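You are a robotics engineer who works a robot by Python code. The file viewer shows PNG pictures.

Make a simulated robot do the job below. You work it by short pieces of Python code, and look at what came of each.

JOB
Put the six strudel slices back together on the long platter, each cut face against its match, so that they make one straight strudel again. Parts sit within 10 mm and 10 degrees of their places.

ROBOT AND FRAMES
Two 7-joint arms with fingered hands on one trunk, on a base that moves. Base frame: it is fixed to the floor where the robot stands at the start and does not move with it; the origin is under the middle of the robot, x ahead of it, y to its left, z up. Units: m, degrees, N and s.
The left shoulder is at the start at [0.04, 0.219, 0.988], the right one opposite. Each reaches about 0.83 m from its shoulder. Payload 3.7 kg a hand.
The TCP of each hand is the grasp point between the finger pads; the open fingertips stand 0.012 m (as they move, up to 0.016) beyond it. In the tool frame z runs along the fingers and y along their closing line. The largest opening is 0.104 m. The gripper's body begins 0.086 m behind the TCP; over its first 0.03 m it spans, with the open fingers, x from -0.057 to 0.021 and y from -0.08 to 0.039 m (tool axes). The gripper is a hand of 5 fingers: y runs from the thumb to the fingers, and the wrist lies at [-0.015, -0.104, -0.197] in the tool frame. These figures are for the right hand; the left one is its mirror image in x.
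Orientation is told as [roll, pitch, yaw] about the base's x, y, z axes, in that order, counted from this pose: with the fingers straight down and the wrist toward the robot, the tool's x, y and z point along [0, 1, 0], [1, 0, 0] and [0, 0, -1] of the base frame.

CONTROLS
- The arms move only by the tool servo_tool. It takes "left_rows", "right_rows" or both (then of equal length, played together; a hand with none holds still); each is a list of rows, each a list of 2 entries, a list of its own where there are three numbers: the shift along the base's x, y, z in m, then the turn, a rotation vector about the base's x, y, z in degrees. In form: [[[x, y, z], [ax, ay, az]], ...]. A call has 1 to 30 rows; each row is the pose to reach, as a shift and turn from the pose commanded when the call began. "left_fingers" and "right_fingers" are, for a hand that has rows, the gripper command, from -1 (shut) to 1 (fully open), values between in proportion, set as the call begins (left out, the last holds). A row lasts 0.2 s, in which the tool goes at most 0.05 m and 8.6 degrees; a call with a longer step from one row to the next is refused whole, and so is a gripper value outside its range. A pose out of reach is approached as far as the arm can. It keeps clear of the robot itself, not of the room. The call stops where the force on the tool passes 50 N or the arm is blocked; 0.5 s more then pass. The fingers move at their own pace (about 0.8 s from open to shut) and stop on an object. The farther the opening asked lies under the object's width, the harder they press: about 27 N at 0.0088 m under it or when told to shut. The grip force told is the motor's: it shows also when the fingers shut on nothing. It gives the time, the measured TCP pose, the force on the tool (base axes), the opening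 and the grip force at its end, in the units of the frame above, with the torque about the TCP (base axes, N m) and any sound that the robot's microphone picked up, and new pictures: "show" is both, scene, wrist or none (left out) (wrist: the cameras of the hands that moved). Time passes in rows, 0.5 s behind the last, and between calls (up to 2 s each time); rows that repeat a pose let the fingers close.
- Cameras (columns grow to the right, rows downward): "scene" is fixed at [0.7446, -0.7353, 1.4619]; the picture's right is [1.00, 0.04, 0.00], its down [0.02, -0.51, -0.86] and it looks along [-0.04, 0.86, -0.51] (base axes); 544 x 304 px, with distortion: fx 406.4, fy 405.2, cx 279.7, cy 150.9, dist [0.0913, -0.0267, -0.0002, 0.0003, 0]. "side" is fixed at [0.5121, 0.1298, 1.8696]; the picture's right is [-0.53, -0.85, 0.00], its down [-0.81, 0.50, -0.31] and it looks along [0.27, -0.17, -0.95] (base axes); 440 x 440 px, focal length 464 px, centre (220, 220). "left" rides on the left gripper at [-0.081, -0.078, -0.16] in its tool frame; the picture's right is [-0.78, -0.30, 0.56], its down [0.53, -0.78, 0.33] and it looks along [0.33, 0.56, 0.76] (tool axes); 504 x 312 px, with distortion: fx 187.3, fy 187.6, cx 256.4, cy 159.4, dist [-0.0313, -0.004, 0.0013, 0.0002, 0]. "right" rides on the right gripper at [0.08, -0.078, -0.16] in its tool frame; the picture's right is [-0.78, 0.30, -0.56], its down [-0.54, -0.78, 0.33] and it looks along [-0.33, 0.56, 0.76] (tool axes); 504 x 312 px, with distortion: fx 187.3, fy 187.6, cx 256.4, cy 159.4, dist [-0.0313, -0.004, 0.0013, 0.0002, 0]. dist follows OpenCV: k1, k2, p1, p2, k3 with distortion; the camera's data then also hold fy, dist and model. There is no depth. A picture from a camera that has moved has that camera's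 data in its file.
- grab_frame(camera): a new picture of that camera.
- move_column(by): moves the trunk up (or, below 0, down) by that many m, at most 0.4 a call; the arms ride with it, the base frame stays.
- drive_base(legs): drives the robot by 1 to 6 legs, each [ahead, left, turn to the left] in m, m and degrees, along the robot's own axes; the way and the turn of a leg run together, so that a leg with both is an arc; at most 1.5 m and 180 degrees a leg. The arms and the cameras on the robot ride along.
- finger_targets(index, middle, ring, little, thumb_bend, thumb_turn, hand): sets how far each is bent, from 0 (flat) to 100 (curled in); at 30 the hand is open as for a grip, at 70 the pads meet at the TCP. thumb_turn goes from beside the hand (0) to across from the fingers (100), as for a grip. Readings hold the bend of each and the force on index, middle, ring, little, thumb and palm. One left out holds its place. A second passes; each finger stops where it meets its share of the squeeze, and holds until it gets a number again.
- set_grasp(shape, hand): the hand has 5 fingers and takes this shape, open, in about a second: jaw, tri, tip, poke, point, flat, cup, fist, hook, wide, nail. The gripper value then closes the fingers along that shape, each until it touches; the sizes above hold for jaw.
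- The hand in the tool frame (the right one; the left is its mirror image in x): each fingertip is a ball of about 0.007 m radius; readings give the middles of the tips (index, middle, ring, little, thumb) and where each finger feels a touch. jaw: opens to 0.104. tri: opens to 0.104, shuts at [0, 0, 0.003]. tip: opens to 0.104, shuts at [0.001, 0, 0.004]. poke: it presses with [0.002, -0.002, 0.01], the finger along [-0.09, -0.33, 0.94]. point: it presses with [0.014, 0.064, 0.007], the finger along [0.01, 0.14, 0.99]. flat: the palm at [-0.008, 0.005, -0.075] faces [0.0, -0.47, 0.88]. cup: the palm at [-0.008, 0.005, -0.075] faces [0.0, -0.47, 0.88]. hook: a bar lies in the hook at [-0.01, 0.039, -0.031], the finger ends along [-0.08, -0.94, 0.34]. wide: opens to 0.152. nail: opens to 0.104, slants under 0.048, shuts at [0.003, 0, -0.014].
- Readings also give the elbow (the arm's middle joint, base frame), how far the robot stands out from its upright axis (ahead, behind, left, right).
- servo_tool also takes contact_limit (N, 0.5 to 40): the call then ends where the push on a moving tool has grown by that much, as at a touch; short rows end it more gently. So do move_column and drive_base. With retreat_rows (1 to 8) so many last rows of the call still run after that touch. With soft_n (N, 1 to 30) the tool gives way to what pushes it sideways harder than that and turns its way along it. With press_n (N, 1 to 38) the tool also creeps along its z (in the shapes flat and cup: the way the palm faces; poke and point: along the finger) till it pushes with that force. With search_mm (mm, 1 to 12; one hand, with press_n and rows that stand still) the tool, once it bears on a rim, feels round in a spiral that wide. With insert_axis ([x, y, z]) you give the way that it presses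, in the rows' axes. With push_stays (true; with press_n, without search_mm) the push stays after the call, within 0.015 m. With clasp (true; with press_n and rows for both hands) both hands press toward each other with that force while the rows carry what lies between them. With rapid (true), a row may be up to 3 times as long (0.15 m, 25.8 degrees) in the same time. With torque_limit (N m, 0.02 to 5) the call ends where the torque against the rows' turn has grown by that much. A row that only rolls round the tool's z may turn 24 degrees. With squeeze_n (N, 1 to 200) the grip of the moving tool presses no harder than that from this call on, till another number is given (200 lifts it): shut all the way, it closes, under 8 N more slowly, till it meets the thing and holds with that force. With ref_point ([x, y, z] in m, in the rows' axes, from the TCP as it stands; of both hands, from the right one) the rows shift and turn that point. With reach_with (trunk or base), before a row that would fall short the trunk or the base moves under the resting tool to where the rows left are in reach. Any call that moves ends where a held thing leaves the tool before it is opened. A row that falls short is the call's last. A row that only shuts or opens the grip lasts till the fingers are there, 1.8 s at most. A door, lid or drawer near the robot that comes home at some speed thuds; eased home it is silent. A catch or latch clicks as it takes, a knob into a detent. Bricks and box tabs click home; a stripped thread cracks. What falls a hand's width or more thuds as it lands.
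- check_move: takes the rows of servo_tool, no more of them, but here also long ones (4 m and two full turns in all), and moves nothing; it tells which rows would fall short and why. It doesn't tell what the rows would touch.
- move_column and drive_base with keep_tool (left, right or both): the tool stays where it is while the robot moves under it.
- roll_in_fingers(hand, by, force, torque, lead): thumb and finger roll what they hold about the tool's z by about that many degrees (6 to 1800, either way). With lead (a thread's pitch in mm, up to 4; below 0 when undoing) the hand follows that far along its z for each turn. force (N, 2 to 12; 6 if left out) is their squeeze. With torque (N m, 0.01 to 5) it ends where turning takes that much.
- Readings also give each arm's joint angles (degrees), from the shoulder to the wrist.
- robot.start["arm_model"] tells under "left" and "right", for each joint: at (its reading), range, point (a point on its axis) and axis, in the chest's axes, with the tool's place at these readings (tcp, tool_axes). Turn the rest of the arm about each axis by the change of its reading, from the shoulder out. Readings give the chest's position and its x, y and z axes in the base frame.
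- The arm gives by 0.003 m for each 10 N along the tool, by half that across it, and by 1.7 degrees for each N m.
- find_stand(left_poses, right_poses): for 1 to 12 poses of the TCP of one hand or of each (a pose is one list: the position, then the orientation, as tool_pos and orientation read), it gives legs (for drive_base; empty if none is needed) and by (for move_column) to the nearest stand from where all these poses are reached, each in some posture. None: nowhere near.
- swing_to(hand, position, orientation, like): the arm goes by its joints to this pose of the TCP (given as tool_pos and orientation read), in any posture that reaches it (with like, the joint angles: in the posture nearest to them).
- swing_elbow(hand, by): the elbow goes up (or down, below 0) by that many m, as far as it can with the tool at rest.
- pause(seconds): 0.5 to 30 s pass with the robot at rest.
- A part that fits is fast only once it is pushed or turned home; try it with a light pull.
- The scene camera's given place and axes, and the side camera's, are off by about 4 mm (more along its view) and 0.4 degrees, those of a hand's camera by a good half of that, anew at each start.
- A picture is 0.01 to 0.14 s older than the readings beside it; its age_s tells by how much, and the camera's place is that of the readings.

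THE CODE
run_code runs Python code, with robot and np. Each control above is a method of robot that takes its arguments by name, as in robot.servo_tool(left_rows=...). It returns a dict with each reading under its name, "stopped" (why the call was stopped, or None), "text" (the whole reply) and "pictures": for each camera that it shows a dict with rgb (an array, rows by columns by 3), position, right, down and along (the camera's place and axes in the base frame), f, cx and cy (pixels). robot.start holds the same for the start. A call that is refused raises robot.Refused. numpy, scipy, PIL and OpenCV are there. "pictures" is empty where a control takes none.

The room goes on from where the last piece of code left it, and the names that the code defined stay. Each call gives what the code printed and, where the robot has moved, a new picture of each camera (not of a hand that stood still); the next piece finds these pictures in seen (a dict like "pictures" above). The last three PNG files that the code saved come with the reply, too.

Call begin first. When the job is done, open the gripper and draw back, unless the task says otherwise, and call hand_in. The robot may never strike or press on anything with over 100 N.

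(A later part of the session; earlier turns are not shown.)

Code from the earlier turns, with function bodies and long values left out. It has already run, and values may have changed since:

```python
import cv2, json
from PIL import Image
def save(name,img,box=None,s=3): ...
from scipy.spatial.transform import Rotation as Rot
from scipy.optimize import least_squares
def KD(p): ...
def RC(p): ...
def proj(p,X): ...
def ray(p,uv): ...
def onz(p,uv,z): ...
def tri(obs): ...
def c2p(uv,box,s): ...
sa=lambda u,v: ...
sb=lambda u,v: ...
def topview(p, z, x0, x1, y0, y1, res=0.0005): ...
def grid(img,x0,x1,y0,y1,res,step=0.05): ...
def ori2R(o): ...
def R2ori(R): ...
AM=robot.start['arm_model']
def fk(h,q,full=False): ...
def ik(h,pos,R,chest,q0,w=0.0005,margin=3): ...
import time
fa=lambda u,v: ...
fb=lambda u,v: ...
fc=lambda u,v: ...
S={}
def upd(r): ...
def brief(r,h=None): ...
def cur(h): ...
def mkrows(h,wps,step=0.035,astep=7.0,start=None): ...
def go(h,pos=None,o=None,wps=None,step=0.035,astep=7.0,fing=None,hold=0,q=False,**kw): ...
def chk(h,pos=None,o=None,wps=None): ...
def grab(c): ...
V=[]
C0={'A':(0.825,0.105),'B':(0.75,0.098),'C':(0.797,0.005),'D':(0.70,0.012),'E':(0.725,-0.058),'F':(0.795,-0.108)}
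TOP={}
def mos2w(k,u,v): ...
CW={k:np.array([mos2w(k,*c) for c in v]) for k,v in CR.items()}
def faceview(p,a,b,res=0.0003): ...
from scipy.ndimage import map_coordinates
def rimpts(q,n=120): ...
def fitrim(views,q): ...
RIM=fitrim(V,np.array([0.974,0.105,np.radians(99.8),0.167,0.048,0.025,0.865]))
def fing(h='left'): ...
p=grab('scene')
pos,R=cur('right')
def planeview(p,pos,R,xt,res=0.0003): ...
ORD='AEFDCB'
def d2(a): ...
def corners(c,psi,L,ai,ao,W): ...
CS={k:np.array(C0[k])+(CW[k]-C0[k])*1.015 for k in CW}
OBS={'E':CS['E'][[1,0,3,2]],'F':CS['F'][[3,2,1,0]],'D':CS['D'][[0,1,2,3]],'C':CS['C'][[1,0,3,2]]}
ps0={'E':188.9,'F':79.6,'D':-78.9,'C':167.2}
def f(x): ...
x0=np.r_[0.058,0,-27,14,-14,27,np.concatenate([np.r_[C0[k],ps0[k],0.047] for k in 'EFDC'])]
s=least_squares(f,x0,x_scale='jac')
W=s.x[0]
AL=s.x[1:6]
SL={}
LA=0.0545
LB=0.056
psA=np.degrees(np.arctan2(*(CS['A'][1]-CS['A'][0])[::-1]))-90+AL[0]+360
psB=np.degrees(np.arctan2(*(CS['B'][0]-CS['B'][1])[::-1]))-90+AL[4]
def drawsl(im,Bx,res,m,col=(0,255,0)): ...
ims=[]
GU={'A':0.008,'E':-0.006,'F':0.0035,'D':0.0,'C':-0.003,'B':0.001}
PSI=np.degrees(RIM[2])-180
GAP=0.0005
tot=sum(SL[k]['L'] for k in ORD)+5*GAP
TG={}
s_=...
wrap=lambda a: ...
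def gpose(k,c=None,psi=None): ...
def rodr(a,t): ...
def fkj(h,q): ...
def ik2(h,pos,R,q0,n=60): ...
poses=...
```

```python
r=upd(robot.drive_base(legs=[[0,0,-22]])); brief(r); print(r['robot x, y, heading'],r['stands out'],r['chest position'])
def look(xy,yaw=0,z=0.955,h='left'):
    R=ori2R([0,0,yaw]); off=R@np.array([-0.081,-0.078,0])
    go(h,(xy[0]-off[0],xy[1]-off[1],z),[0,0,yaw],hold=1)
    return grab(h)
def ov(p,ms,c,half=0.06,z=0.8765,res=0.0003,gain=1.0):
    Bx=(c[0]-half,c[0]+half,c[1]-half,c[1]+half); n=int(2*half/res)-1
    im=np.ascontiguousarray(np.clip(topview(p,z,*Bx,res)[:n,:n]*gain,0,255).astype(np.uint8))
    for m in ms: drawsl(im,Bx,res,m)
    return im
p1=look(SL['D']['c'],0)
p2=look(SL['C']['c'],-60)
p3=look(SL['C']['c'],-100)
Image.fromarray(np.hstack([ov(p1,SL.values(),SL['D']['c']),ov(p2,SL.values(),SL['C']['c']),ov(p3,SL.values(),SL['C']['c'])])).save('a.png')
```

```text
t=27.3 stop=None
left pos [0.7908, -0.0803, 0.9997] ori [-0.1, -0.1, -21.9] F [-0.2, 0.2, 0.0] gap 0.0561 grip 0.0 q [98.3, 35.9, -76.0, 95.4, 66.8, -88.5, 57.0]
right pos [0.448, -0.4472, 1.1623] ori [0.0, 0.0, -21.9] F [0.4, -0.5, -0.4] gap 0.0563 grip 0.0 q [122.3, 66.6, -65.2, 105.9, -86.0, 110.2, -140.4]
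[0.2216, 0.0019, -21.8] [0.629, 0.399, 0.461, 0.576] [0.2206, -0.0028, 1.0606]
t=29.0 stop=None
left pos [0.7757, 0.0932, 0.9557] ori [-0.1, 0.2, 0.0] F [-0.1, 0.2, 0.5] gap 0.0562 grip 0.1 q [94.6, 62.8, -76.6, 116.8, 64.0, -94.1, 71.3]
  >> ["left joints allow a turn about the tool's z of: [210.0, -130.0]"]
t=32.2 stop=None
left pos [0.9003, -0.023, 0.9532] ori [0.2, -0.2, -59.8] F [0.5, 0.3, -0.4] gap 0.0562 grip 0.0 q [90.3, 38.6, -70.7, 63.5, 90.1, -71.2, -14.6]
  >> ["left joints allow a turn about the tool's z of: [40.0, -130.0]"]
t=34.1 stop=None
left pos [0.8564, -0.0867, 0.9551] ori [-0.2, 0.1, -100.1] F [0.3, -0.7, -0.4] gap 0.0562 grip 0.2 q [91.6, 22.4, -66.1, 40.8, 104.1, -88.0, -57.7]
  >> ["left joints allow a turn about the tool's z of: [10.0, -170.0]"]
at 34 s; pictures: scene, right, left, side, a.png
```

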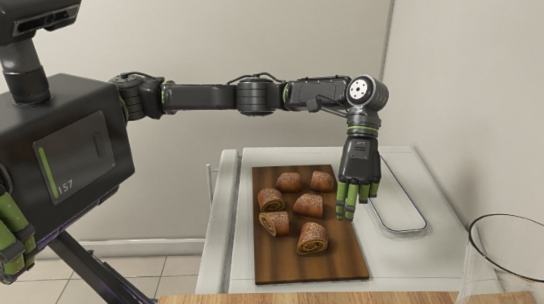

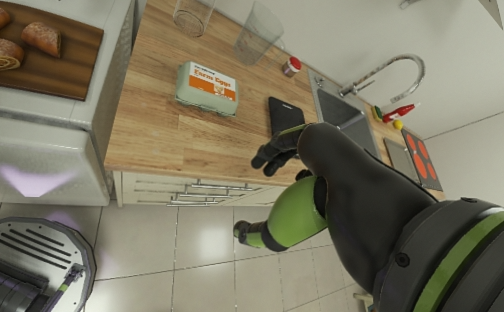

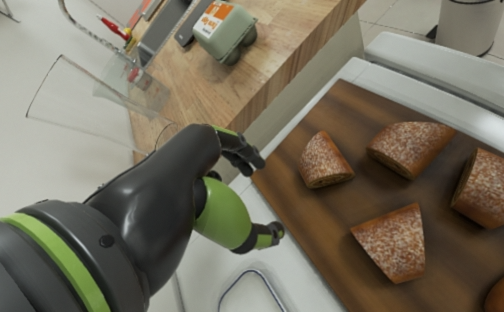

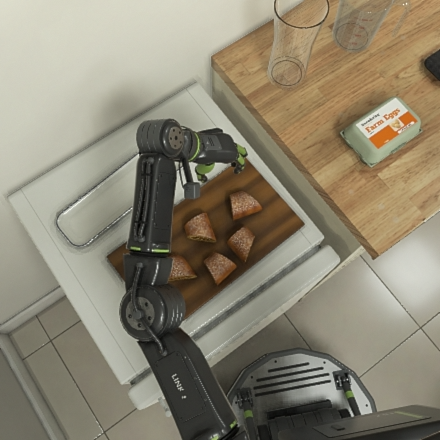

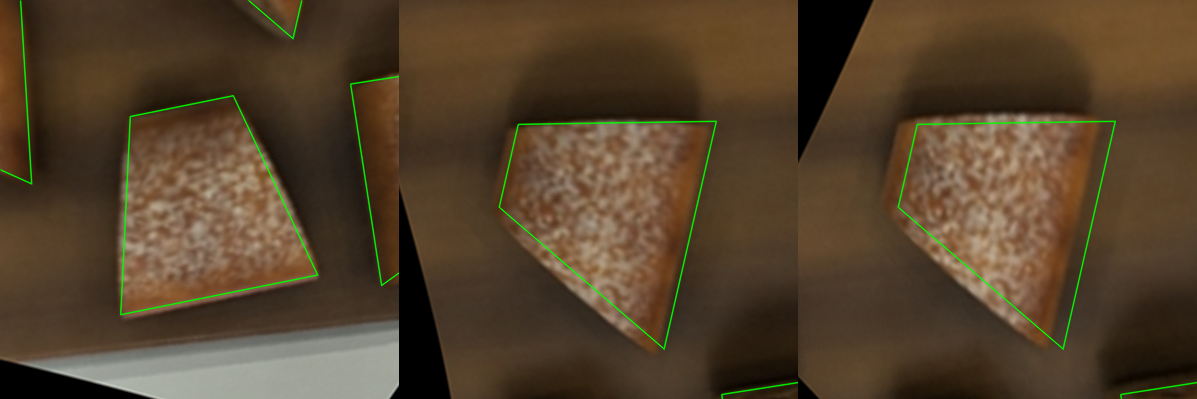

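```python
CAL=V+[p1,p2,p3]
go('left',(0.83,-0.05,1.0),[0,0,-100],hold=1); CAL.append(grab('left'))
go('left',(0.85,0.03,1.0),[0,0,-40],hold=1); CAL.append(grab('left'))
CAL.append(look(SL['C']['c'],35,0.95))
CAL.append(look(SL['C']['c'],70,0.96))
def feats(p):
    Bx=(0.63,0.91,-0.21,0.22); res=0.0005; z=0.893
    im=topview(p,z,*Bx,res); g=cv2.cvtColor(im,cv2.COLOR_RGB2GRAY)
    return g,Bx,res,z
def match(pa,pb):
    ga,Bx,res,z=feats(pa); gb=feats(pb)[0]; out=[]
    hp=lambda g:(cv2.GaussianBlur(g.astype(np.float32),(0,0),1.0)-cv2.GaussianBlur(g.astype(np.float32),(0,0),4))
    ha,hb=hp(ga),hp(gb)
    for k in ORD:
      for du,dv in [(0,0),(0.008,0.008),(-0.008,0.008),(0.008,-0.008),(-0.008,-0.008)]:
        c=SL[k]['c']+d2(SL[k]['psi'])*du+d2(SL[k]['psi']+90)*dv; r_,c_=int((Bx[1]-c[0])/res),int((Bx[3]-c[1])/res)
        if ga[r_-14:r_+15,c_-14:c_+15].min()<8: continue
        T=ha[r_-14:r_+15,c_-14:c_+15]; I=hb[r_-40:r_+41,c_-40:c_+41]
        m=cv2.matchTemplate(I,T,cv2.TM_CCOEFF_NORMED); j,i=np.unravel_index(m.argmax(),m.shape)
        if m.max()<0.65 or min(i,j)==0 or max(i,j)==52: continue
        sub=lambda a,b,c:0.5*(a-c)/(a-2*b+c)
        di=i-26+sub(*m[j,i-1:i+2]); dj=j-26+sub(*m[j-1:j+2,i])
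        Xa=[Bx[1]-r_*res,Bx[3]-c_*res,z]; Xb=[Bx[1]-(r_+dj)*res,Bx[3]-(c_+di)*res,z]
        out.append((proj(pa,Xa)[0],proj(pb,Xb)[0]))
    return out
MT={}
for i in range(len(CAL)):
    for j in range(i+1,len(CAL)):
        m=match(CAL[i],CAL[j])
        if m: MT[i,j]=np.array(m)
print({k:len(v) for k,v in MT.items()})
def fix(p,x):
    R=RC(p); q=dict(p); q['position']=p['position']+x[:3]@R
    Rn=Rot.from_rotvec(x[3:6]).as_matrix()@R; q['right'],q['down'],q['along']=Rn; return q
def f(x):
    Q=[fix(p,x) for p in CAL]; r=[]
    for (i,j),m in MT.items():
        a=ray(Q[i],m[:,0]); b=ray(Q[j],m[:,1]); n=np.cross(a,b); n/=np.linalg.norm(n,axis=1)[:,None]
        r.append(n@(Q[j]['position']-Q[i]['position'])*1000)
    return np.r_[np.concatenate(r),x[:3]/0.0025*1.5,x[3:]/0.0044*1.5]
s=least_squares(f,np.zeros(6),loss='soft_l1',f_scale=0.7,x_scale=0.003); XC=s.x
print(XC[:3],np.degrees(XC[3:]),np.median(np.abs(f(np.zeros(6)))),np.median(np.abs(s.fun)))
Image.fromarray(np.hstack([ov(fix(p,XC),SL.values(),SL['C']['c']) for p in (TOP['C'],p3,CAL[-1])])).save('a.png')
```

```text
t=35.1 stop=None
left pos [0.8312, -0.0507, 0.9998] ori [-0.2, 0.2, -100.0] F [-0.4, -1.2, 0.6] gap 0.0562 grip 0.0 q [93.2, 31.5, -65.0, 55.4, 106.5, -90.7, -49.8]
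  >> ["left joints allow a turn about the tool's z of: [30.0, -190.0]"]
t=37.4 stop=None
left pos [0.85, 0.0308, 1.001] ori [0.2, -0.2, -40.0] F [-0.6, 0.8, 0.8] gap 0.0562 grip 0.0 q [94.5, 51.9, -71.0, 88.1, 80.3, -77.1, 17.8]
  >> ["left joints allow a turn about the tool's z of: [90.0, -140.0]"]
t=40.3 stop=None
left pos [0.8088, 0.1164, 0.9497] ori [0.1, -0.2, 35.0] F [0.0, 0.1, -1.1] gap 0.0562 grip 0.0 q [99.3, 53.6, -85.3, 104.9, 61.2, -109.9, 99.2]
  >> ["left joints allow a turn about the tool's z of: [190.0, -100.0]"]
t=42.0 stop=None
left pos [0.7428, 0.1035, 0.9608] ori [0.2, 0.0, 70.2] F [0.0, 0.9, 0.3] gap 0.0562 grip 0.1 q [120.6, 42.4, -112.1, 104.1, 91.0, -115.7, 144.5]
  >> ["left joints allow a turn about the tool's z of: [290.0, -50.0]"]
{(0, 1): 15, (0, 2): 12, (0, 3): 11, (0, 4): 8, (0, 5): 8, (0, 6): 14, (0, 7): 13, (0, 8): 7, (0, 9): 9, (0, 10): 13, (0, 11): 13, (0, 12): 15, (0, 13): 15, (1, 2): 11, (1, 3): 9, (1, 4): 8, (1, 5): 9, (1, 6): 14, (1, 7): 13, (1, 8): 7, (1, 9): 10, (1, 10): 14, (1, 11): 12, (1, 12): 15, (1, 13): 15, (2, 3): 2, (2, 4): 2, (2, 6): 4, (2, 7): 3, (2, 8): 3, (2, 10): 4, (2, 11): 5, (2, 12): 7, (2, 13): 5, (3, 4): 7, (3, 5): 5, (3, 6): 7, (3, 7): 7, (3, 8): 7, (3, 9): 5, (3, 10): 8, (3, 11): 7, (3, 12): 7, (3, 13): 7, (4, 5): 10, (4, 6): 14, (4, 7): 13, (4, 8): 12, (4, 9): 10, (4, 10): 12, (4, 11): 15, (4, 12): 15, (4, 13): 14, (5, 6): 24, (5, 7): 23, (5, 8): 15, (5, 9): 20, (5, 10): 27, (5, 11): 23, (5, 12): 16, (5, 13): 17, (6, 7): 30, (6, 8): 17, (6, 9): 20, (6, 10): 29, (6, 11): 28, (6, 12): 22, (6, 13): 23, (7, 8): 17, (7, 9): 21, (7, 10): 29, (7, 11): 28, (7, 12): 21, (7, 13): 23, (8, 9): 13, (8, 10): 13, (8, 11): 13, (8, 12): 10, (8, 13): 9, (9, 10): 16, (9, 11): 16, (9, 12): 10, (9, 13): 9, (10, 11): 25, (10, 12):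 15, (10, 13): 18, (11, 12): 16, (11, 13): 19, (12, 13): 15}
[-0.0004 -0.0007  0.0015] [ 0.1515  0.4509 -0.072 ] 1.244189074280171 0.44146475652614975
at 42 s; pictures: scene, left, side, a.png
```

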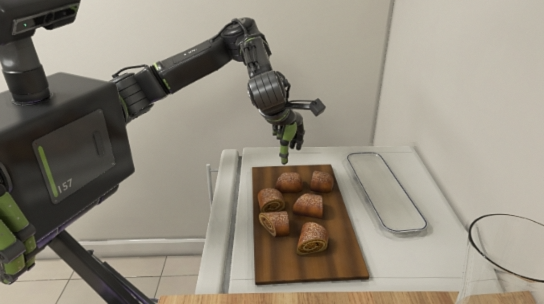

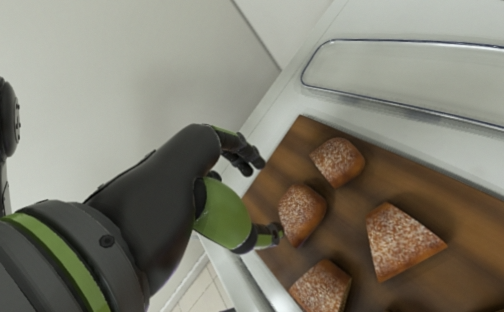

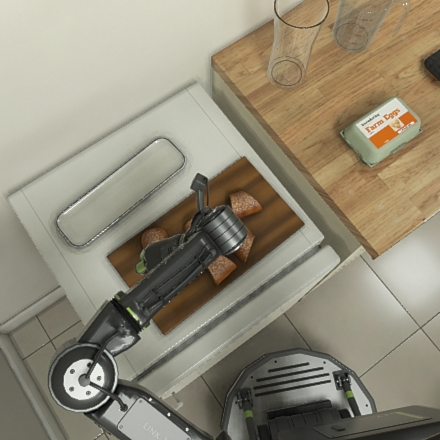

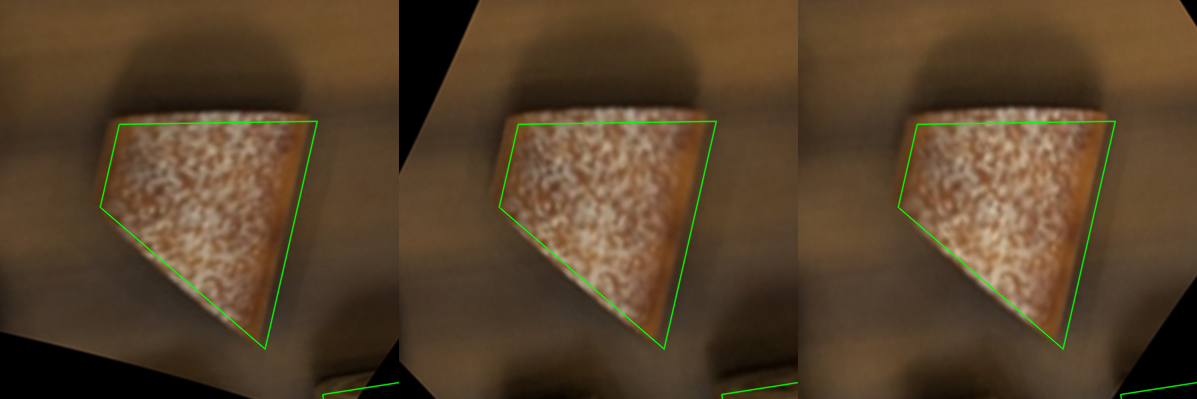

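```python
ZW=0.8765
for k in ORD:
    m=SL[k]; pts=np.array([np.r_[m['c'],ZW],np.r_[m['c']+0.02*d2(m['psi']),ZW],np.r_[m['c']-0.02*d2(m['psi']),ZW]])
    n=onz(fix(TOP[k],XC),proj(TOP[k],pts),ZW)
    print(k,(n[0,:2]-m['c'])*1000,end=' ')
    m['c']=n[0,:2]; d=n[1]-n[2]; m['psi']=np.degrees(np.arctan2(d[1],d[0])); print(m['psi'])
Q=[fix(p,XC) for p in CAL]
_grab=grab
def grab(c):
    p=_grab(c); return fix(p,XC) if c=='left' else p
RIM=fitrim(Q,RIM); print(RIM,np.degrees(RIM[2]))
pts=[]
for (i,j),m in MT.items():
    if np.linalg.norm(Q[i]['position']-Q[j]['position'])<0.08: continue
    for a,b in m:
        X,e=tri([(Q[i],a),(Q[j],b)]); k=min(ORD,key=lambda k:np.linalg.norm(SL[k]['c']-X[:2]))
        pts.append((ORD.index(k),(X[:2]-SL[k]['c'])@d2(SL[k]['psi']+90),X[2]))
pts=np.array(pts)
for i,k in enumerate(ORD):
    a=pts[pts[:,0]==i]; print(k,[np.round(np.median(a[(a[:,1]>lo)&(a[:,1]<hi),2]),4) for lo,hi in[(-0.02,-0.004),(-0.004,0.004),(0.004,0.02)]])
ims=[]
for i in [0,4,6,9,13]:
    ims.append(ov(Q[i],[],(0.79,0.0),0.24,0.863,0.001))
Image.fromarray(np.vstack([np.hstack(ims[:3]),np.hstack(ims[3:]+[ims[0]*0])])).save('a.png')
```

```text
A [1.9299 2.2284] 166.6114203718848
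E [1.9373 2.1822] -171.0768129737962
F [1.9111 2.2038] 79.64119916795592
D [1.8929 2.1589] -78.41718583439693
C [1.929  2.1772] 167.25393740275064
B [1.9146 2.204 ] 3.6337453830626862
566 1.1950949300183804
[0.9748 0.1075 1.7455 0.1643 0.0483 0.0264 0.8662] 100.00955248454191
A [np.float64(0.8995), np.float64(0.9015), np.float64(0.9)]
E [np.float64(0.8997), np.float64(0.9005), np.float64(0.8995)]
F [np.float64(0.9002), np.float64(0.9007), np.float64(0.9)]
D [np.float64(0.8999), np.float64(0.9009), np.float64(0.9003)]
C [np.float64(0.9002), np.float64(0.901), np.float64(0.9002)]
B [np.float64(0.8998), np.float64(0.9005), np.float64(0.8997)]
at 42 s; pictures: a.png
```

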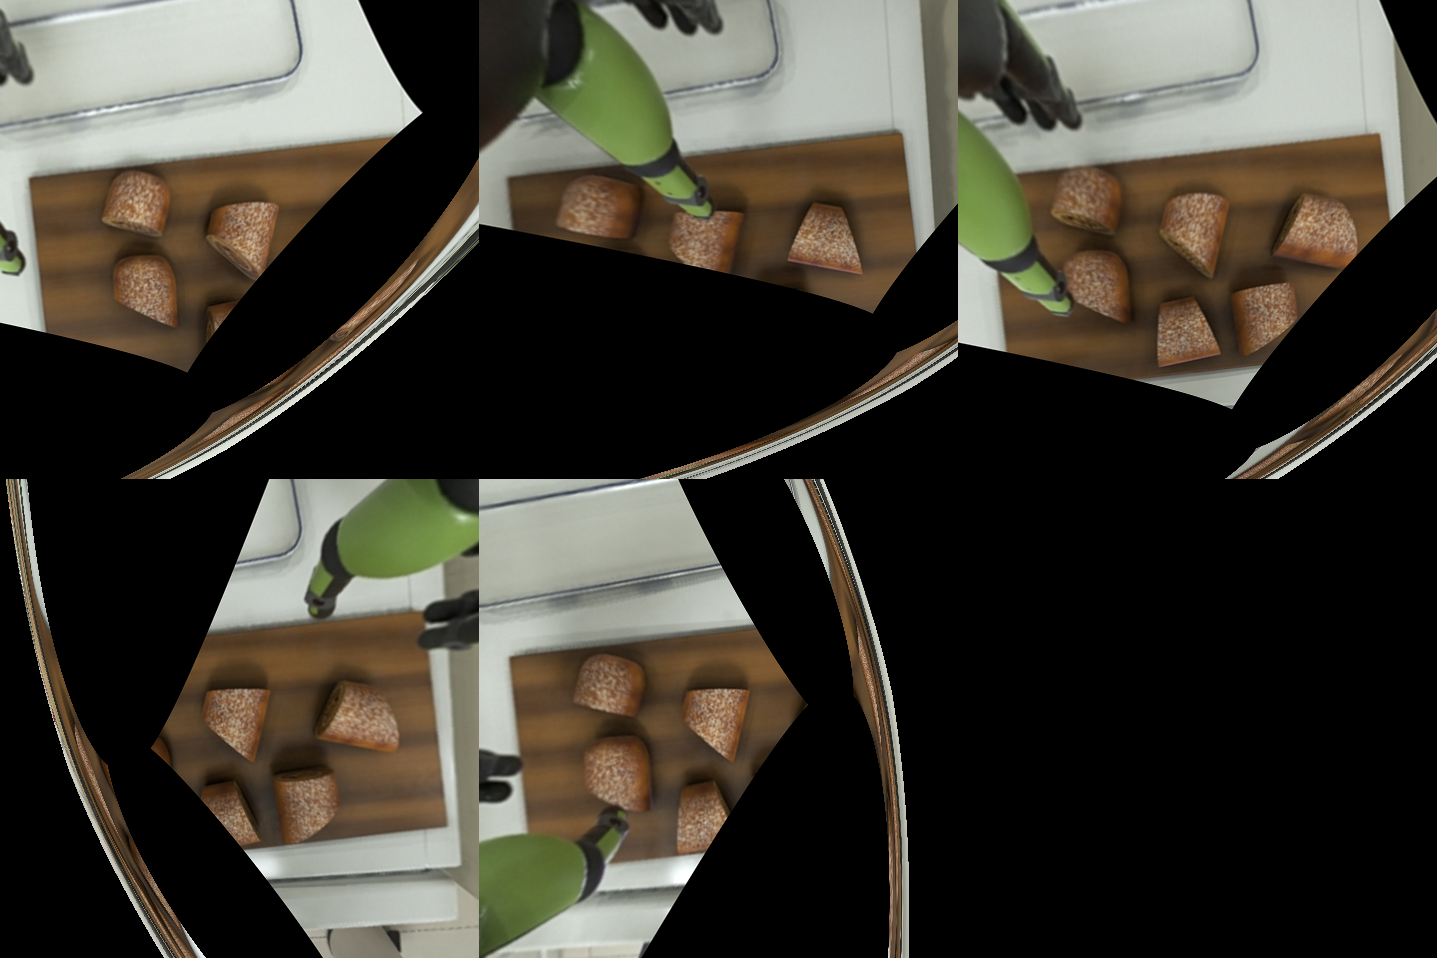

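```python
ZB=0.863; A_=W/2
surf=lambda v:0.014+0.024*np.sqrt(np.clip(1-(v/A_)**2,0,1))
def T4(c,psi,z):
    T=np.eye(4); T[:3,:3]=Rot.from_euler('z',psi,degrees=True).as_matrix(); T[:3,3]=[c[0],c[1],z]; return T
app=lambda T,X:X@T[:3,:3].T+T[:3,3]
def Ttool(h='left'):
    p,R=cur(h); T=np.eye(4); T[:3,:3]=R; T[:3,3]=p; return T
def desc(T):
    e=Rot.from_matrix(T[:3,:3]).as_euler('xyz',degrees=True); return 'pos %s rpy %s'%(T[:3,3].round(4),e.round(1))
RS=0.0006
UU,VV=np.meshgrid(np.arange(-0.036,0.0361,RS),np.arange(-0.024,0.0241,RS))
LP=np.c_[UU.ravel(),VV.ravel(),surf(VV.ravel())]
def mask(k):
    m=SL[k]; mg=0.003
    lo=-m['L']/2+VV*np.tan(np.radians(m['ai']))+(0.012 if k=='A' else mg); hi=m['L']/2+VV*np.tan(np.radians(m['ao']))-(0.012 if k=='B' else mg)
    return (UU>lo)&(UU<hi)&(np.abs(VV)<0.021)
def patch(p,T):
    uv=proj(p,app(T,LP)).astype(np.float32)
    g=cv2.remap(p['rgb'].astype(np.float32).mean(2),uv[:,0].reshape(UU.shape),uv[:,1].reshape(UU.shape),cv2.INTER_CUBIC)
    g=np.log(np.maximum(g,0)+20); return np.clip(cv2.GaussianBlur(g,(0,0),1.0)-cv2.GaussianBlur(g,(0,0),3.0),-.15,.15)
POSE={k:T4(SL[k]['c'],SL[k]['psi'],ZB) for k in ORD}
MK={k:mask(k) for k in ORD}
REF={k:patch(fix(TOP[k],XC),POSE[k])[MK[k]] for k in ORD}
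def ncc(k,p,T):
    a=patch(p,T)[MK[k]]; a=a-a.mean(); b=REF[k]-REF[k].mean(); return a@b/np.sqrt((a@a)*(b@b)+1e-12)
from scipy.optimize import minimize
def dT(x):
    T=np.eye(4); T[:3,3]=np.array([x[0],x[1],x[3] if len(x)>3 else 0])/1000
    if len(x)>4:
        T[:3,:3]=Rot.from_euler('xyz',[x[4],x[5],x[2]],degrees=True).as_matrix(); o=np.array([0,0,0.015]); T[:3,3]+=o-T[:3,:3]@o
    else: T[:3,:3]=Rot.from_euler('z',x[2],degrees=True).as_matrix()
    return T
def track(k,ps,T0,dof=3,rng=6):
    if isinstance(ps,dict): ps=[ps]
    sc=lambda x:-np.mean([ncc(k,p,T0@dT(x)) for p in ps])
    best=(1,None)
    ref=np.zeros(UU.shape,np.float32); ref[MK[k]]=REF[k]-REF[k].mean()
    for a in np.arange(-9,9.1,3):
        for dv in np.arange(-rng,rng+.1,3):
            pa=patch(ps[0],T0@dT([0,dv,a])); n=int(rng/1000/RS)
            m=cv2.matchTemplate(cv2.copyMakeBorder(pa,3,3,n,n,cv2.BORDER_CONSTANT,value=0),ref,cv2.TM_CCORR); j,i=np.unravel_index(m.argmax(),m.shape)
            x=[(i-n)*RS*1000,dv+(j-3)*RS*1000,a]; v=sc(x)
            if v<best[0]: best=(v,x)
    x=np.r_[best[1],np.zeros(dof-3)]
    s=minimize(sc,x,method='Nelder-Mead',options=dict(initial_simplex=np.vstack([x,x+np.diag([.7,.7,2,.7,2,2][:dof])]),xatol=0.05,fatol=1e-4,maxfev=600))
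    T=T0@dT(s.x); print(k,'ncc %.2f'%-s.fun,'d',s.x.round(1),desc(T)); return T
def wire(k):
    m=SL[k]; t=np.radians(np.arange(0,181,10)); v=A_*np.cos(t); z=surf(v)
    v=np.r_[A_*0.8,A_*0.97,v,-A_*0.97,-A_*0.8,A_*0.8]; z=np.r_[0,0.006,z,0.006,0,0]; L=[]
    for u0,a in((-m['L']/2,m['ai']),(m['L']/2,m['ao'])): L.append(np.c_[u0+v*np.tan(np.radians(a)),v,z])
    L+= [np.array([L[0][i],L[1][i]]) for i in(2,20)]
    if k=='A': L.pop(0)
    if k=='B': L.pop(1)
    return L
def show(name,p,items,box=(200,100,440,312),s=4,gain=1.0):
    im=cv2.resize(p['rgb'][box[1]:box[3],box[0]:box[2]],None,fx=s,fy=s,interpolation=cv2.INTER_CUBIC)
    im=np.ascontiguousarray(np.clip(im*gain,0,255).astype(np.uint8))
    for k,T in items:
        for l in wire(k):
            uv=(proj(p,app(T,l))-box[:2]+.5)*s-.5
            cv2.polylines(im,[np.round(uv*16).astype(np.int32)],False,(0,255,255),1,cv2.LINE_AA,4)
    if name: Image.fromarray(im).save(name)
    return im
t=time.time()
for k in 'CD': track(k,Q[9],POSE[k]); track(k,Q[10],POSE[k])
print(time.time()-t)
def psi_of(T): return np.degrees(np.arctan2(T[1,0],T[0,0]))
def gp(k,flip=False):
    T=POSE[k]; return T[:2,3]+T[:2,0]*GU[k], wrap(psi_of(T)+90+(180 if flip else 0))
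xy,yaw=gp('D'); print(xy,yaw)
go('left',(0.72,0.05,0.96),[0,0,yaw],fing=0.42)
go('left',(*xy,0.925),[0,0,yaw],hold=1); fing()
p=grab('left'); T=track('D',p,POSE['D']); show('a.png',p,[('D',T)])
```

```text
C ncc 0.99 d [-0.4 -0.5  0.1] pos [0.7938 0.0069 0.863 ] rpy [  0.    0.  167.3]
C ncc 0.96 d [-0.5 -1.1 -0.1] pos [0.794  0.0073 0.863 ] rpy [  0.    0.  167.2]
D ncc 0.38 d [-0.1 -0.2  0.2] pos [0.6999 0.0148 0.863 ] rpy [  0.    0.  -78.2]
D ncc 0.97 d [-0.9 -0.2 -0.1] pos [0.6997 0.0156 0.863 ] rpy [  0.    0.  -78.5]
3.6085498332977295
[0.7001 0.0148] 11.582814165603054
t=44.4 stop=None
left pos [0.7179, 0.0507, 0.9603] ori [-0.2, 0.3, 11.4] F [-0.9, 0.6, -0.1] gap 0.0725 grip 0.1 q [128.0, 50.0, -114.5, 123.6, 76.8, -89.7, 102.9]
  >> ["left joints allow a turn about the tool's z of: [240.0, -100.0]"]
t=45.5 stop=None
left pos [0.7005, 0.0153, 0.9259] ori [0.3, -0.3, 11.5] F [0.0, -0.3, 0.5] gap 0.0725 grip 0.1 q [122.6, 42.2, -114.5, 124.9, 74.0, -89.7, 113.0]
  >> ["left joints allow a turn about the tool's z of: [260.0, -100.0]"]
tri gap 0.0725 bend [42.0, 42.0, 95.0, 96.0, 43.0, 99.0] F [0.1, 0.1, 0.1, 0.1, 0.1, 0.1] 
  tips [[-0.0095, 0.0429, 0.0046], [0.0085, 0.0439, 0.0043], [0.0245, -0.0077, -0.0551], [0.0375, -0.0085, -0.0614], [-0.0009, -0.0451, 0.0027]]
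D ncc 0.91 d [ 0.3  0.3 -0.2] pos [0.7005 0.0146 0.863 ] rpy [  0.    0.  -78.6]
at 45 s; pictures: scene, left, side, a.png
```

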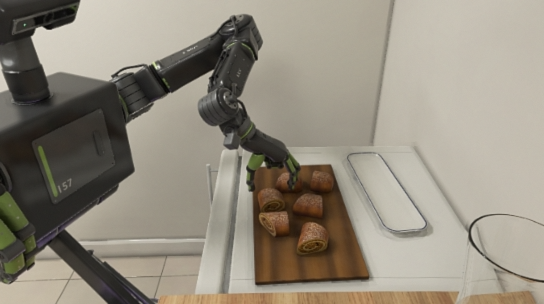

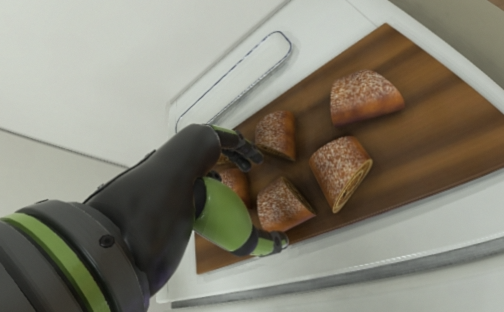

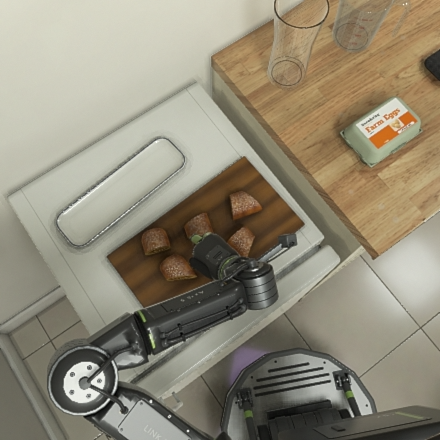

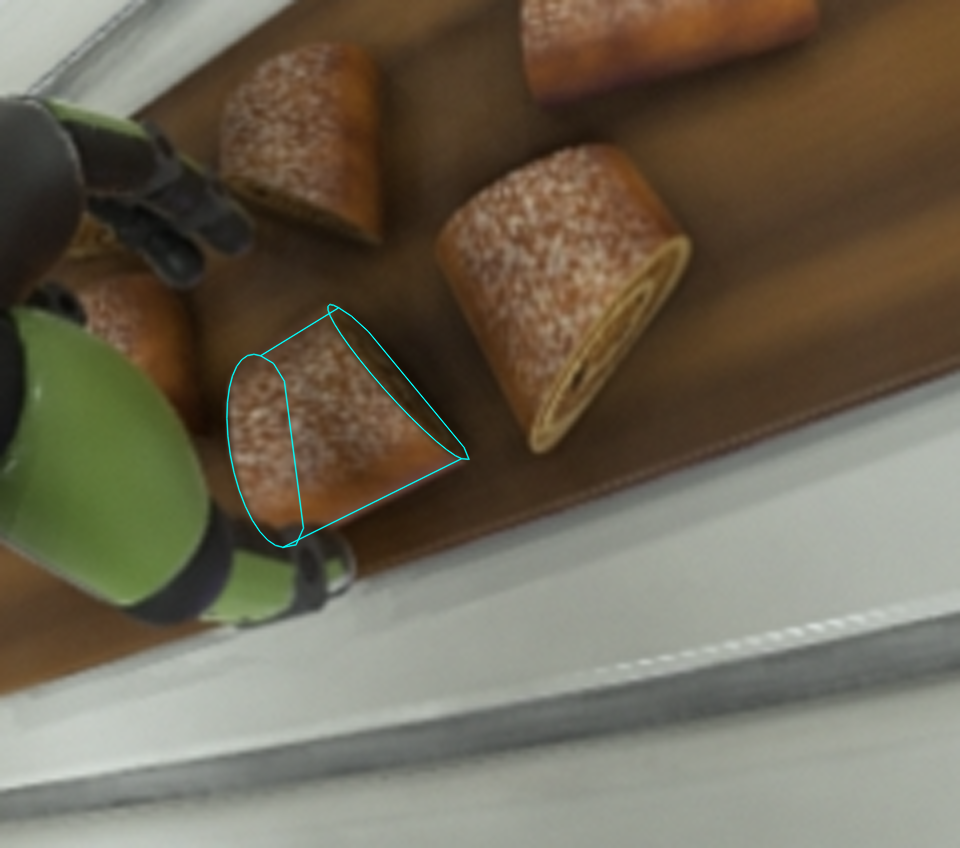

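```python
ZG=0.882
go('left',(*xy,ZG),[0,0,yaw],step=0.01,hold=1,contact_limit=4); fing()
p=grab('left'); T=track('D',p,POSE['D']); i1=show(None,p,[('D',T)],(200,150,340,290),4)
r=go('left',None,None,fing=-1,squeeze_n=6,hold=5); fing()
print([ (k,v) for k,v in r.items() if 'touch' in k])
p=grab('left'); T=track('D',p,POSE['D']); i2=show(None,p,[('D',T)],(200,150,340,290),4)
Image.fromarray(np.hstack([i1,i2])).save('a.png')
```

```text
t=48.0 stop=None
left pos [0.7009, 0.0143, 0.8803] ori [-0.1, -0.3, 11.5] F [0.5, 0.7, 0.1] gap 0.0725 grip 0.0 q [117.6, 41.7, -118.0, 126.2, 67.3, -86.9, 117.7]
  >> ["left joints allow a turn about the tool's z of: [260.0, -90.0]"]
tri gap 0.0725 bend [42.0, 42.0, 95.0, 96.0, 43.0, 99.0] F [0.0, 0.0, 0.0, 0.1, 0.0, 0.0] 
  tips [[-0.0095, 0.0429, 0.0046], [0.0085, 0.0439, 0.0043], [0.0245, -0.0077, -0.0551], [0.0375, -0.0085, -0.0614], [-0.0009, -0.0451, 0.0027]]
D ncc 0.75 d [-0.8 -0.3 -0. ] pos [0.6997 0.0155 0.863 ] rpy [  0.    0.  -78.5]
t=50.0 stop=None
left pos [0.7009, 0.0141, 0.8803] ori [-0.1, -0.2, 11.5] F [0.9, -0.6, -0.2] gap 0.0523 grip 6.3 q [117.6, 41.7, -118.0, 126.2, 67.3, -86.9, 117.7]
  >> ["left joints allow a turn about the tool's z of: [260.0, -90.0]"]
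tri gap 0.0523 bend [50.0, 50.0, 99.0, 100.0, 50.0, 100.0] F [2.8, 3.0, 0.0, 0.0, 5.4, 0.1] 
  tips [[-0.0067, 0.0334, 0.0035], [0.0087, 0.0333, 0.0047], [0.0254, -0.0079, -0.0619], [0.0362, -0.0079, -0.0669], [0.0002, -0.0339, 0.0032]]
[('left_touch', [[-0.009, 0.0276, 0.0051], [0.0082, 0.0282, 0.0033], None, None, [0.0001, -0.0286, 0.0044]])]
D ncc 0.73 d [-0.8 -0.3  0.2] pos [0.6997 0.0155 0.863 ] rpy [  0.    0.  -78.2]
at 50 s; pictures: scene, left, side, a.png
```

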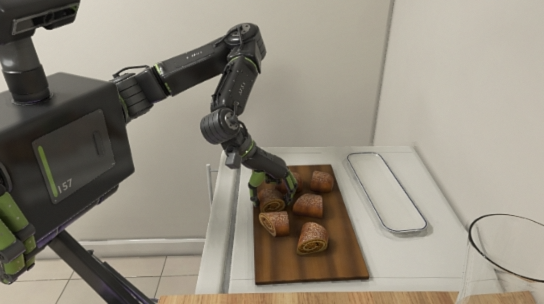

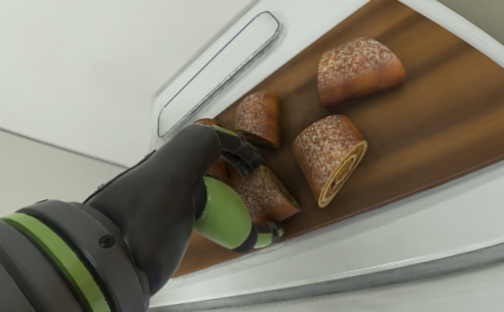

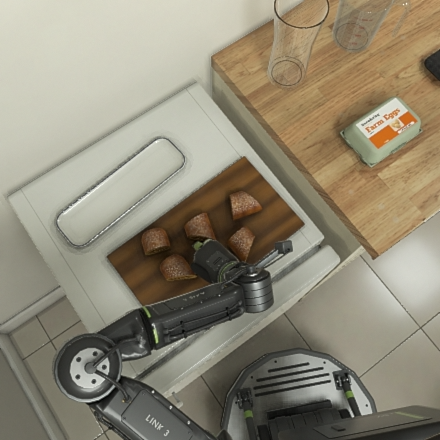

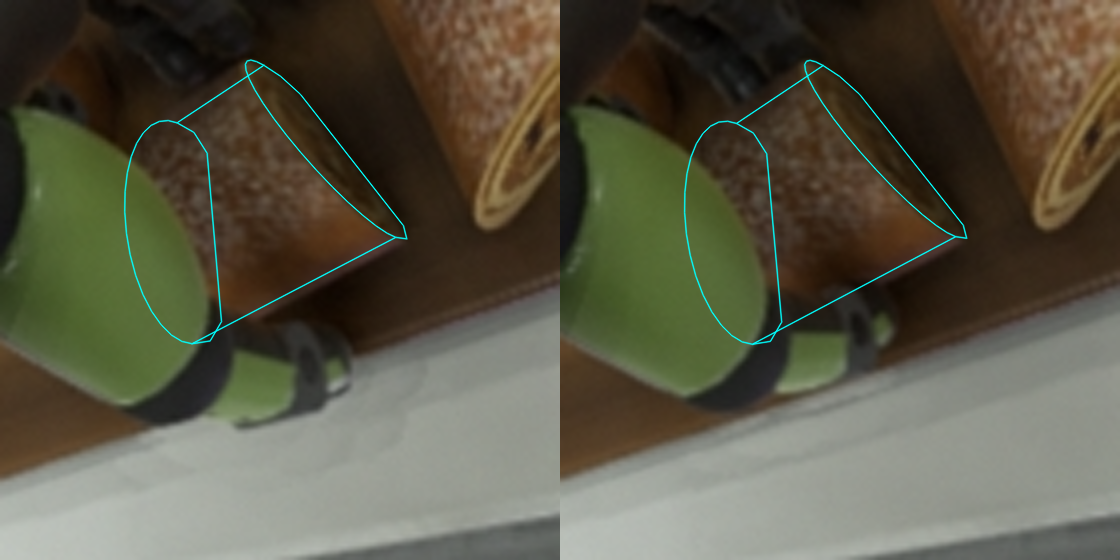

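```python
inv=np.linalg.inv
PSI=np.degrees(RIM[2])-180
s_=-tot/2
for k in ORD:
    TG[k]=RIM[:2]+d2(PSI)*(s_+SL[k]['L']/2); s_+=SL[k]['L']+GAP
INH=inv(Ttool())@T
def goobj(Tobj,**kw):
    Tt=Tobj@inv(INH); return go('left',Tt[:3,3],Tt[:3,:3],**kw)
def rel(d,**kw): return go('left',cur('left')[0]+np.array(d),None,**kw)
rel([0,0,0.02],step=0.007,hold=1); fing()
p=grab('left'); T=track('D',p,Ttool()@INH,dof=3,rng=3)
rel([0,0,0.05],step=0.02)
goobj(T4(TG['D'],PSI,0.935),step=0.025)
goobj(T4(TG['D'],PSI,0.875),step=0.015,hold=2); fing()
p=grab('left'); T=track('D',p,Ttool()@INH,dof=3,rng=3); T6=track('D',p,Ttool()@INH,dof=6,rng=3)
show('a.png',p,[('D',T)])
```

```text
t=51.0 stop=None
left pos [0.6995, 0.0129, 0.9004] ori [-0.1, -0.3, 11.4] F [0.4, -0.3, -0.7] gap 0.0522 grip 6.1 q [119.7, 42.3, -116.1, 125.8, 70.2, -88.2, 115.6]
  >> ["left joints allow a turn about the tool's z of: [260.0, -90.0]"]
tri gap 0.0522 bend [50.0, 50.0, 100.0, 100.0, 50.0, 100.0] F [2.4, 3.0, 0.0, 0.1, 5.5, 0.0] 
  tips [[-0.0091, 0.0341, 0.0036], [0.0087, 0.0333, 0.0047], [0.0248, -0.0053, -0.0654], [0.0369, -0.0049, -0.0701], [0.0002, -0.0339, 0.0032]]
D ncc 0.72 d [-0.5  0.4  0.1] pos [0.6986 0.0149 0.8831] rpy [  0.1  -0.  -78.2]
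t=52.2 stop=None
left pos [0.6995, 0.0138, 0.9506] ori [-0.2, 0.3, 11.5] F [-0.9, 0.5, -0.7] gap 0.0522 grip 5.7 q [125.6, 42.7, -112.6, 123.3, 78.2, -90.6, 109.9]
  >> ["left joints allow a turn about the tool's z of: [250.0, -100.0]"]
t=55.1 stop=None
left pos [0.9805, 0.0842, 0.9525] ori [0.0, -0.1, 9.9] F [0.2, 0.0, -0.1] gap 0.0522 grip 5.9 q [109.5, 36.7, -111.8, 58.1, 78.1, -67.3, 56.3]
  >> ["left joints allow a turn about the tool's z of: [70.0, -40.0]"]
t=56.7 stop=None
left pos [0.9811, 0.0835, 0.8917] ori [-0.2, -0.4, 9.6] F [0.4, 0.5, 0.0] gap 0.0522 grip 5.9 q [104.2, 37.9, -113.7, 61.0, 74.5, -61.2, 61.8]
  >> ["left joints allow a turn about the tool's z of: [70.0, -50.0]"]
tri gap 0.0522 bend [50.0, 50.0, 100.0, 100.0, 50.0, 100.0] F [2.4, 2.9, 0.0, 0.1, 5.5, 0.0] 
  tips [[-0.0091, 0.0341, 0.0036], [0.0081, 0.0332, 0.0044], [0.025, -0.0037, -0.0666], [0.0369, -0.0049, -0.0701], [0.0002, -0.0339, 0.0032]]
D ncc 0.61 d [ 2.6 -1.2  0.2] pos [0.9792 0.0821 0.8744] rpy [  0.2  -0.1 -79.9]
D ncc 0.62 d [ 2.  -0.9  0.4 -0.2  0.3  1.3] pos [0.9794 0.0831 0.8742] rpy [  0.5   1.2 -79.7]
at 57 s; pictures: scene, left, side, a.png
```

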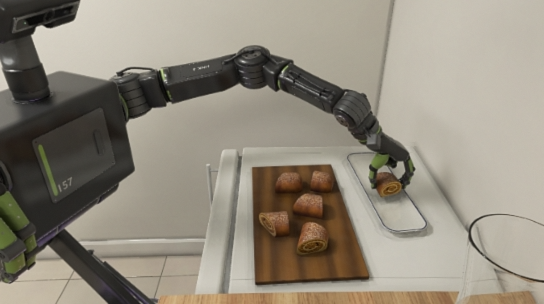

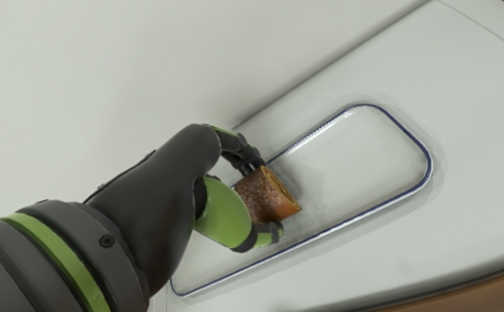

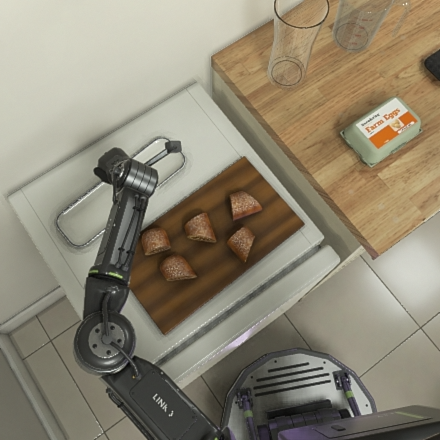

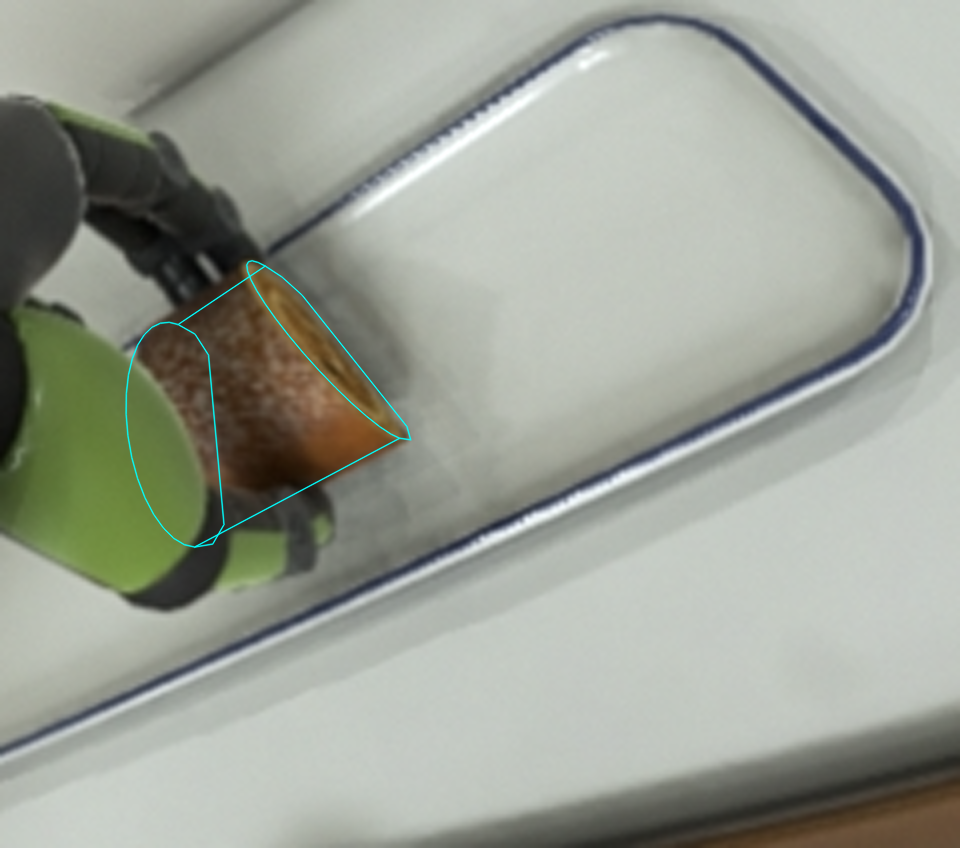

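```python
def Tcam(p):
    T=np.eye(4); T[:3,:3]=RC(p).T; T[:3,3]=p['position']; return T
print(desc(inv(Ttool())@Tcam(p)))
print(desc(inv(Ttool())@Tcam(seen['left'])))
for i in range(3):
    r=robot.grab_frame(camera='left'); print(r['pictures']['left']['position'],r.get('left_tool_pos'))
INC=inv(Tcam(p))@T
r=rel([0,0,-0.012],step=0.004,contact_limit=2.5); fing()
r=rel([0,0,-0.014],step=0.001,contact_limit=2.0); fing()
p=grab('left'); T=track('D',p,Tcam(p)@INC,dof=3,rng=3)
show('a.png',p,[('D',T)])
```

```text
pos [-0.082  -0.0777 -0.1587] rpy [  23.6  -34.3 -159.3]
pos [-0.0824 -0.0792 -0.1594] rpy [  23.6  -33.8 -159.2]
[ 0.9156 -0.0106  1.0508] None
[ 0.9156 -0.0106  1.0508] None
[ 0.9156 -0.0106  1.0508] None
t=57.9 stop=None
left pos [0.9819, 0.083, 0.8781] ori [-0.2, -0.4, 9.6] F [-0.2, -0.3, -0.5] gap 0.0522 grip 6.4 q [103.0, 38.0, -113.8, 61.4, 73.6, -60.3, 62.8]
  >> ["left joints allow a turn about the tool's z of: [70.0, -50.0]"]
tri gap 0.0522 bend [50.0, 50.0, 100.0, 100.0, 50.0, 100.0] F [2.4, 2.9, 0.0, 0.0, 5.4, 0.1] 
  tips [[-0.0091, 0.0341, 0.0036], [0.0081, 0.0332, 0.0044], [0.025, -0.0037, -0.0666], [0.0369, -0.0049, -0.0701], [0.0002, -0.0339, 0.0032]]
t=60.0 stop=stopped in row 8 (left hand): the force on the tool changed by as much as was asked; the commanded pose now lies on the row's line, as far along as the tool got
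left pos [0.9801, 0.083, 0.8742] ori [-0.2, -0.4, 9.6] F [0.5, -1.1, 1.4] gap 0.0523 grip 5.6 q [102.6, 38.2, -113.8, 61.7, 73.2, -60.0, 63.3]
  >> ["left joints allow a turn about the tool's z of: [70.0, -50.0]", "stopped in row 8 (left hand): the force on the tool changed by as much as was asked; the commanded pose now lies on the row's line, as far along as the tool got"]
tri gap 0.0523 bend [50.0, 50.0, 100.0, 100.0, 50.0, 100.0] F [2.8, 3.2, 0.0, 0.0, 5.5, 0.0] 
  tips [[-0.0091, 0.0341, 0.0036], [0.0081, 0.0332, 0.0044], [0.025, -0.0037, -0.0666], [0.0369, -0.0049, -0.0701], [0.0002, -0.0339, 0.0032]]
D ncc 0.61 d [-0.1  0.5 -0. ] pos [0.9785 0.0822 0.8571] rpy [  0.1  -0.2 -80. ]
at 60 s; pictures: scene, left, side, a.png
```

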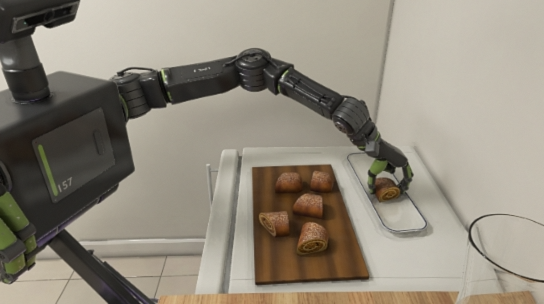

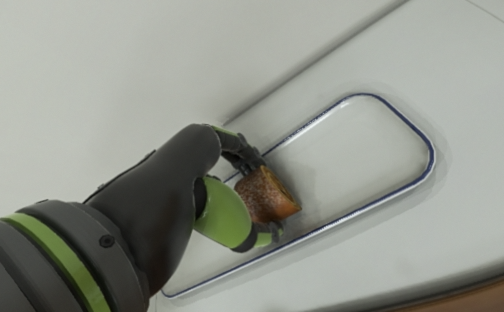

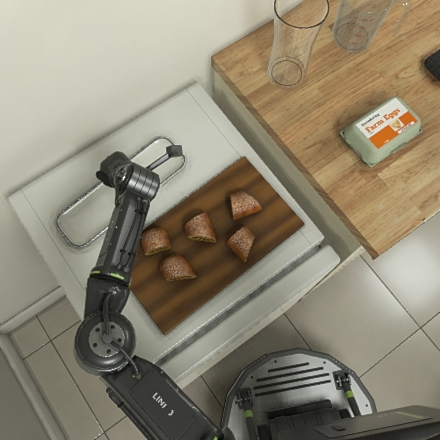

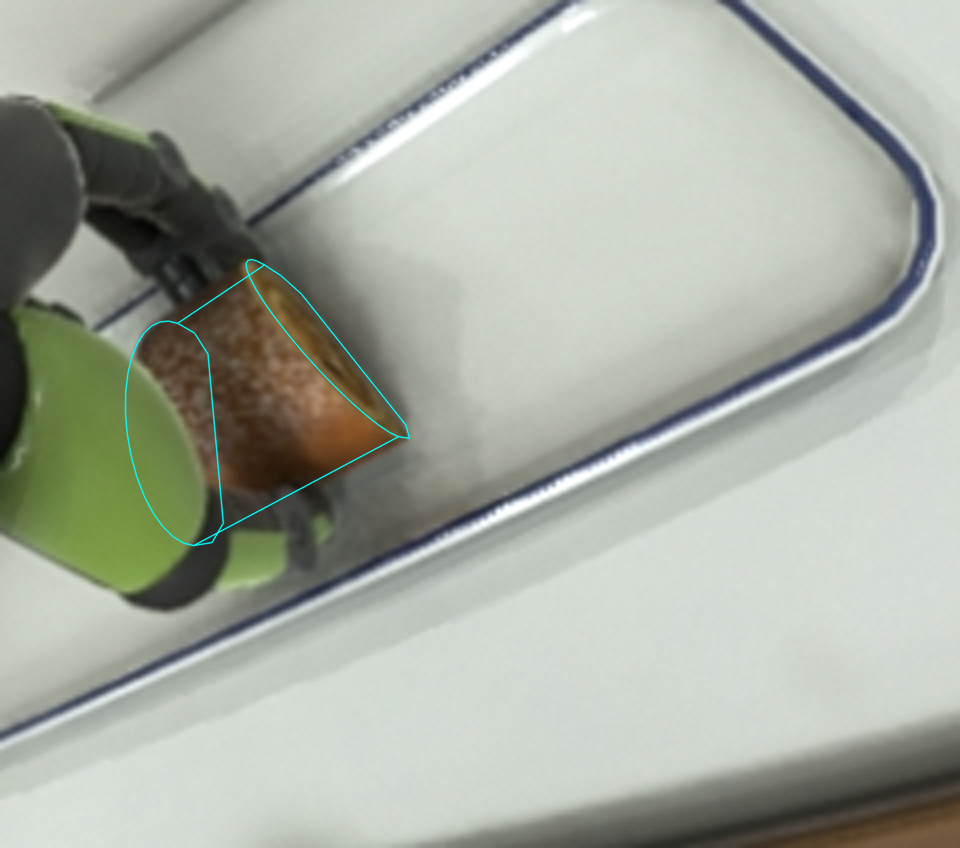

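```python
def rimfit_pose(p,q=None):
    q=RIM.copy() if q is None else q.copy()
    g=p['rgb'].astype(float); gg=g[...,:2].mean(2); ts=np.linspace(-0.006,0.006,49)
    for it in range(2):
        X,N=rimpts(q); I=[];O=[]
        for i in range(len(X)):
            uv=proj(p,X[i]+ts[:,None]*N[i])
            if uv.min()<2 or uv[:,0].max()>g.shape[1]-3 or uv[:,1].max()>g.shape[0]-3: continue
            if ((X[i]-p['position'])@p['along'])/np.linalg.norm(X[i]-p['position'])<0.5: continue
            v=map_coordinates(gg,[uv[:,1],uv[:,0]],order=1); th=min(v[0],v[-1])
            if th>115 and v.min()<th-30:
                w=np.clip((th+v.min())/2-v,0,None); I.append(i); O.append(X[i]+N[i]*(w@ts/w.sum()))
        O=np.array(O)
        def f(x):
            X,N=rimpts(np.r_[x,q[3:]]); return np.r_[((O-X[I])*N[I]).sum(1)*1000,(x[:2]-RIM[:2])*100]
        s=least_squares(f,q[:3],loss='soft_l1',f_scale=0.5,x_scale=0.01); q[:3]=s.x
    print('rim n',len(I),'res %.2f'%np.median(np.abs(s.fun)),q[:2],round(np.degrees(q[2]),2)); return q
def inplat(T,q):
    Tp=T4(q[:2],np.degrees(q[2])-180,0); R=inv(Tp)@T; return np.array([R[0,3]*1000,R[1,3]*1000,psi_of(R)])
q=rimfit_pose(p); print(inplat(T,q),'target',inplat(T4(TG['D'],PSI,0),RIM))
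```

```text
rim n 56 res 0.12 [0.9731 0.1061] 100.08
[24.4709  1.0619 -0.0739] target [23.4312 -0.      0.    ]
at 60 s; pictures: none, as the robot has not moved
```

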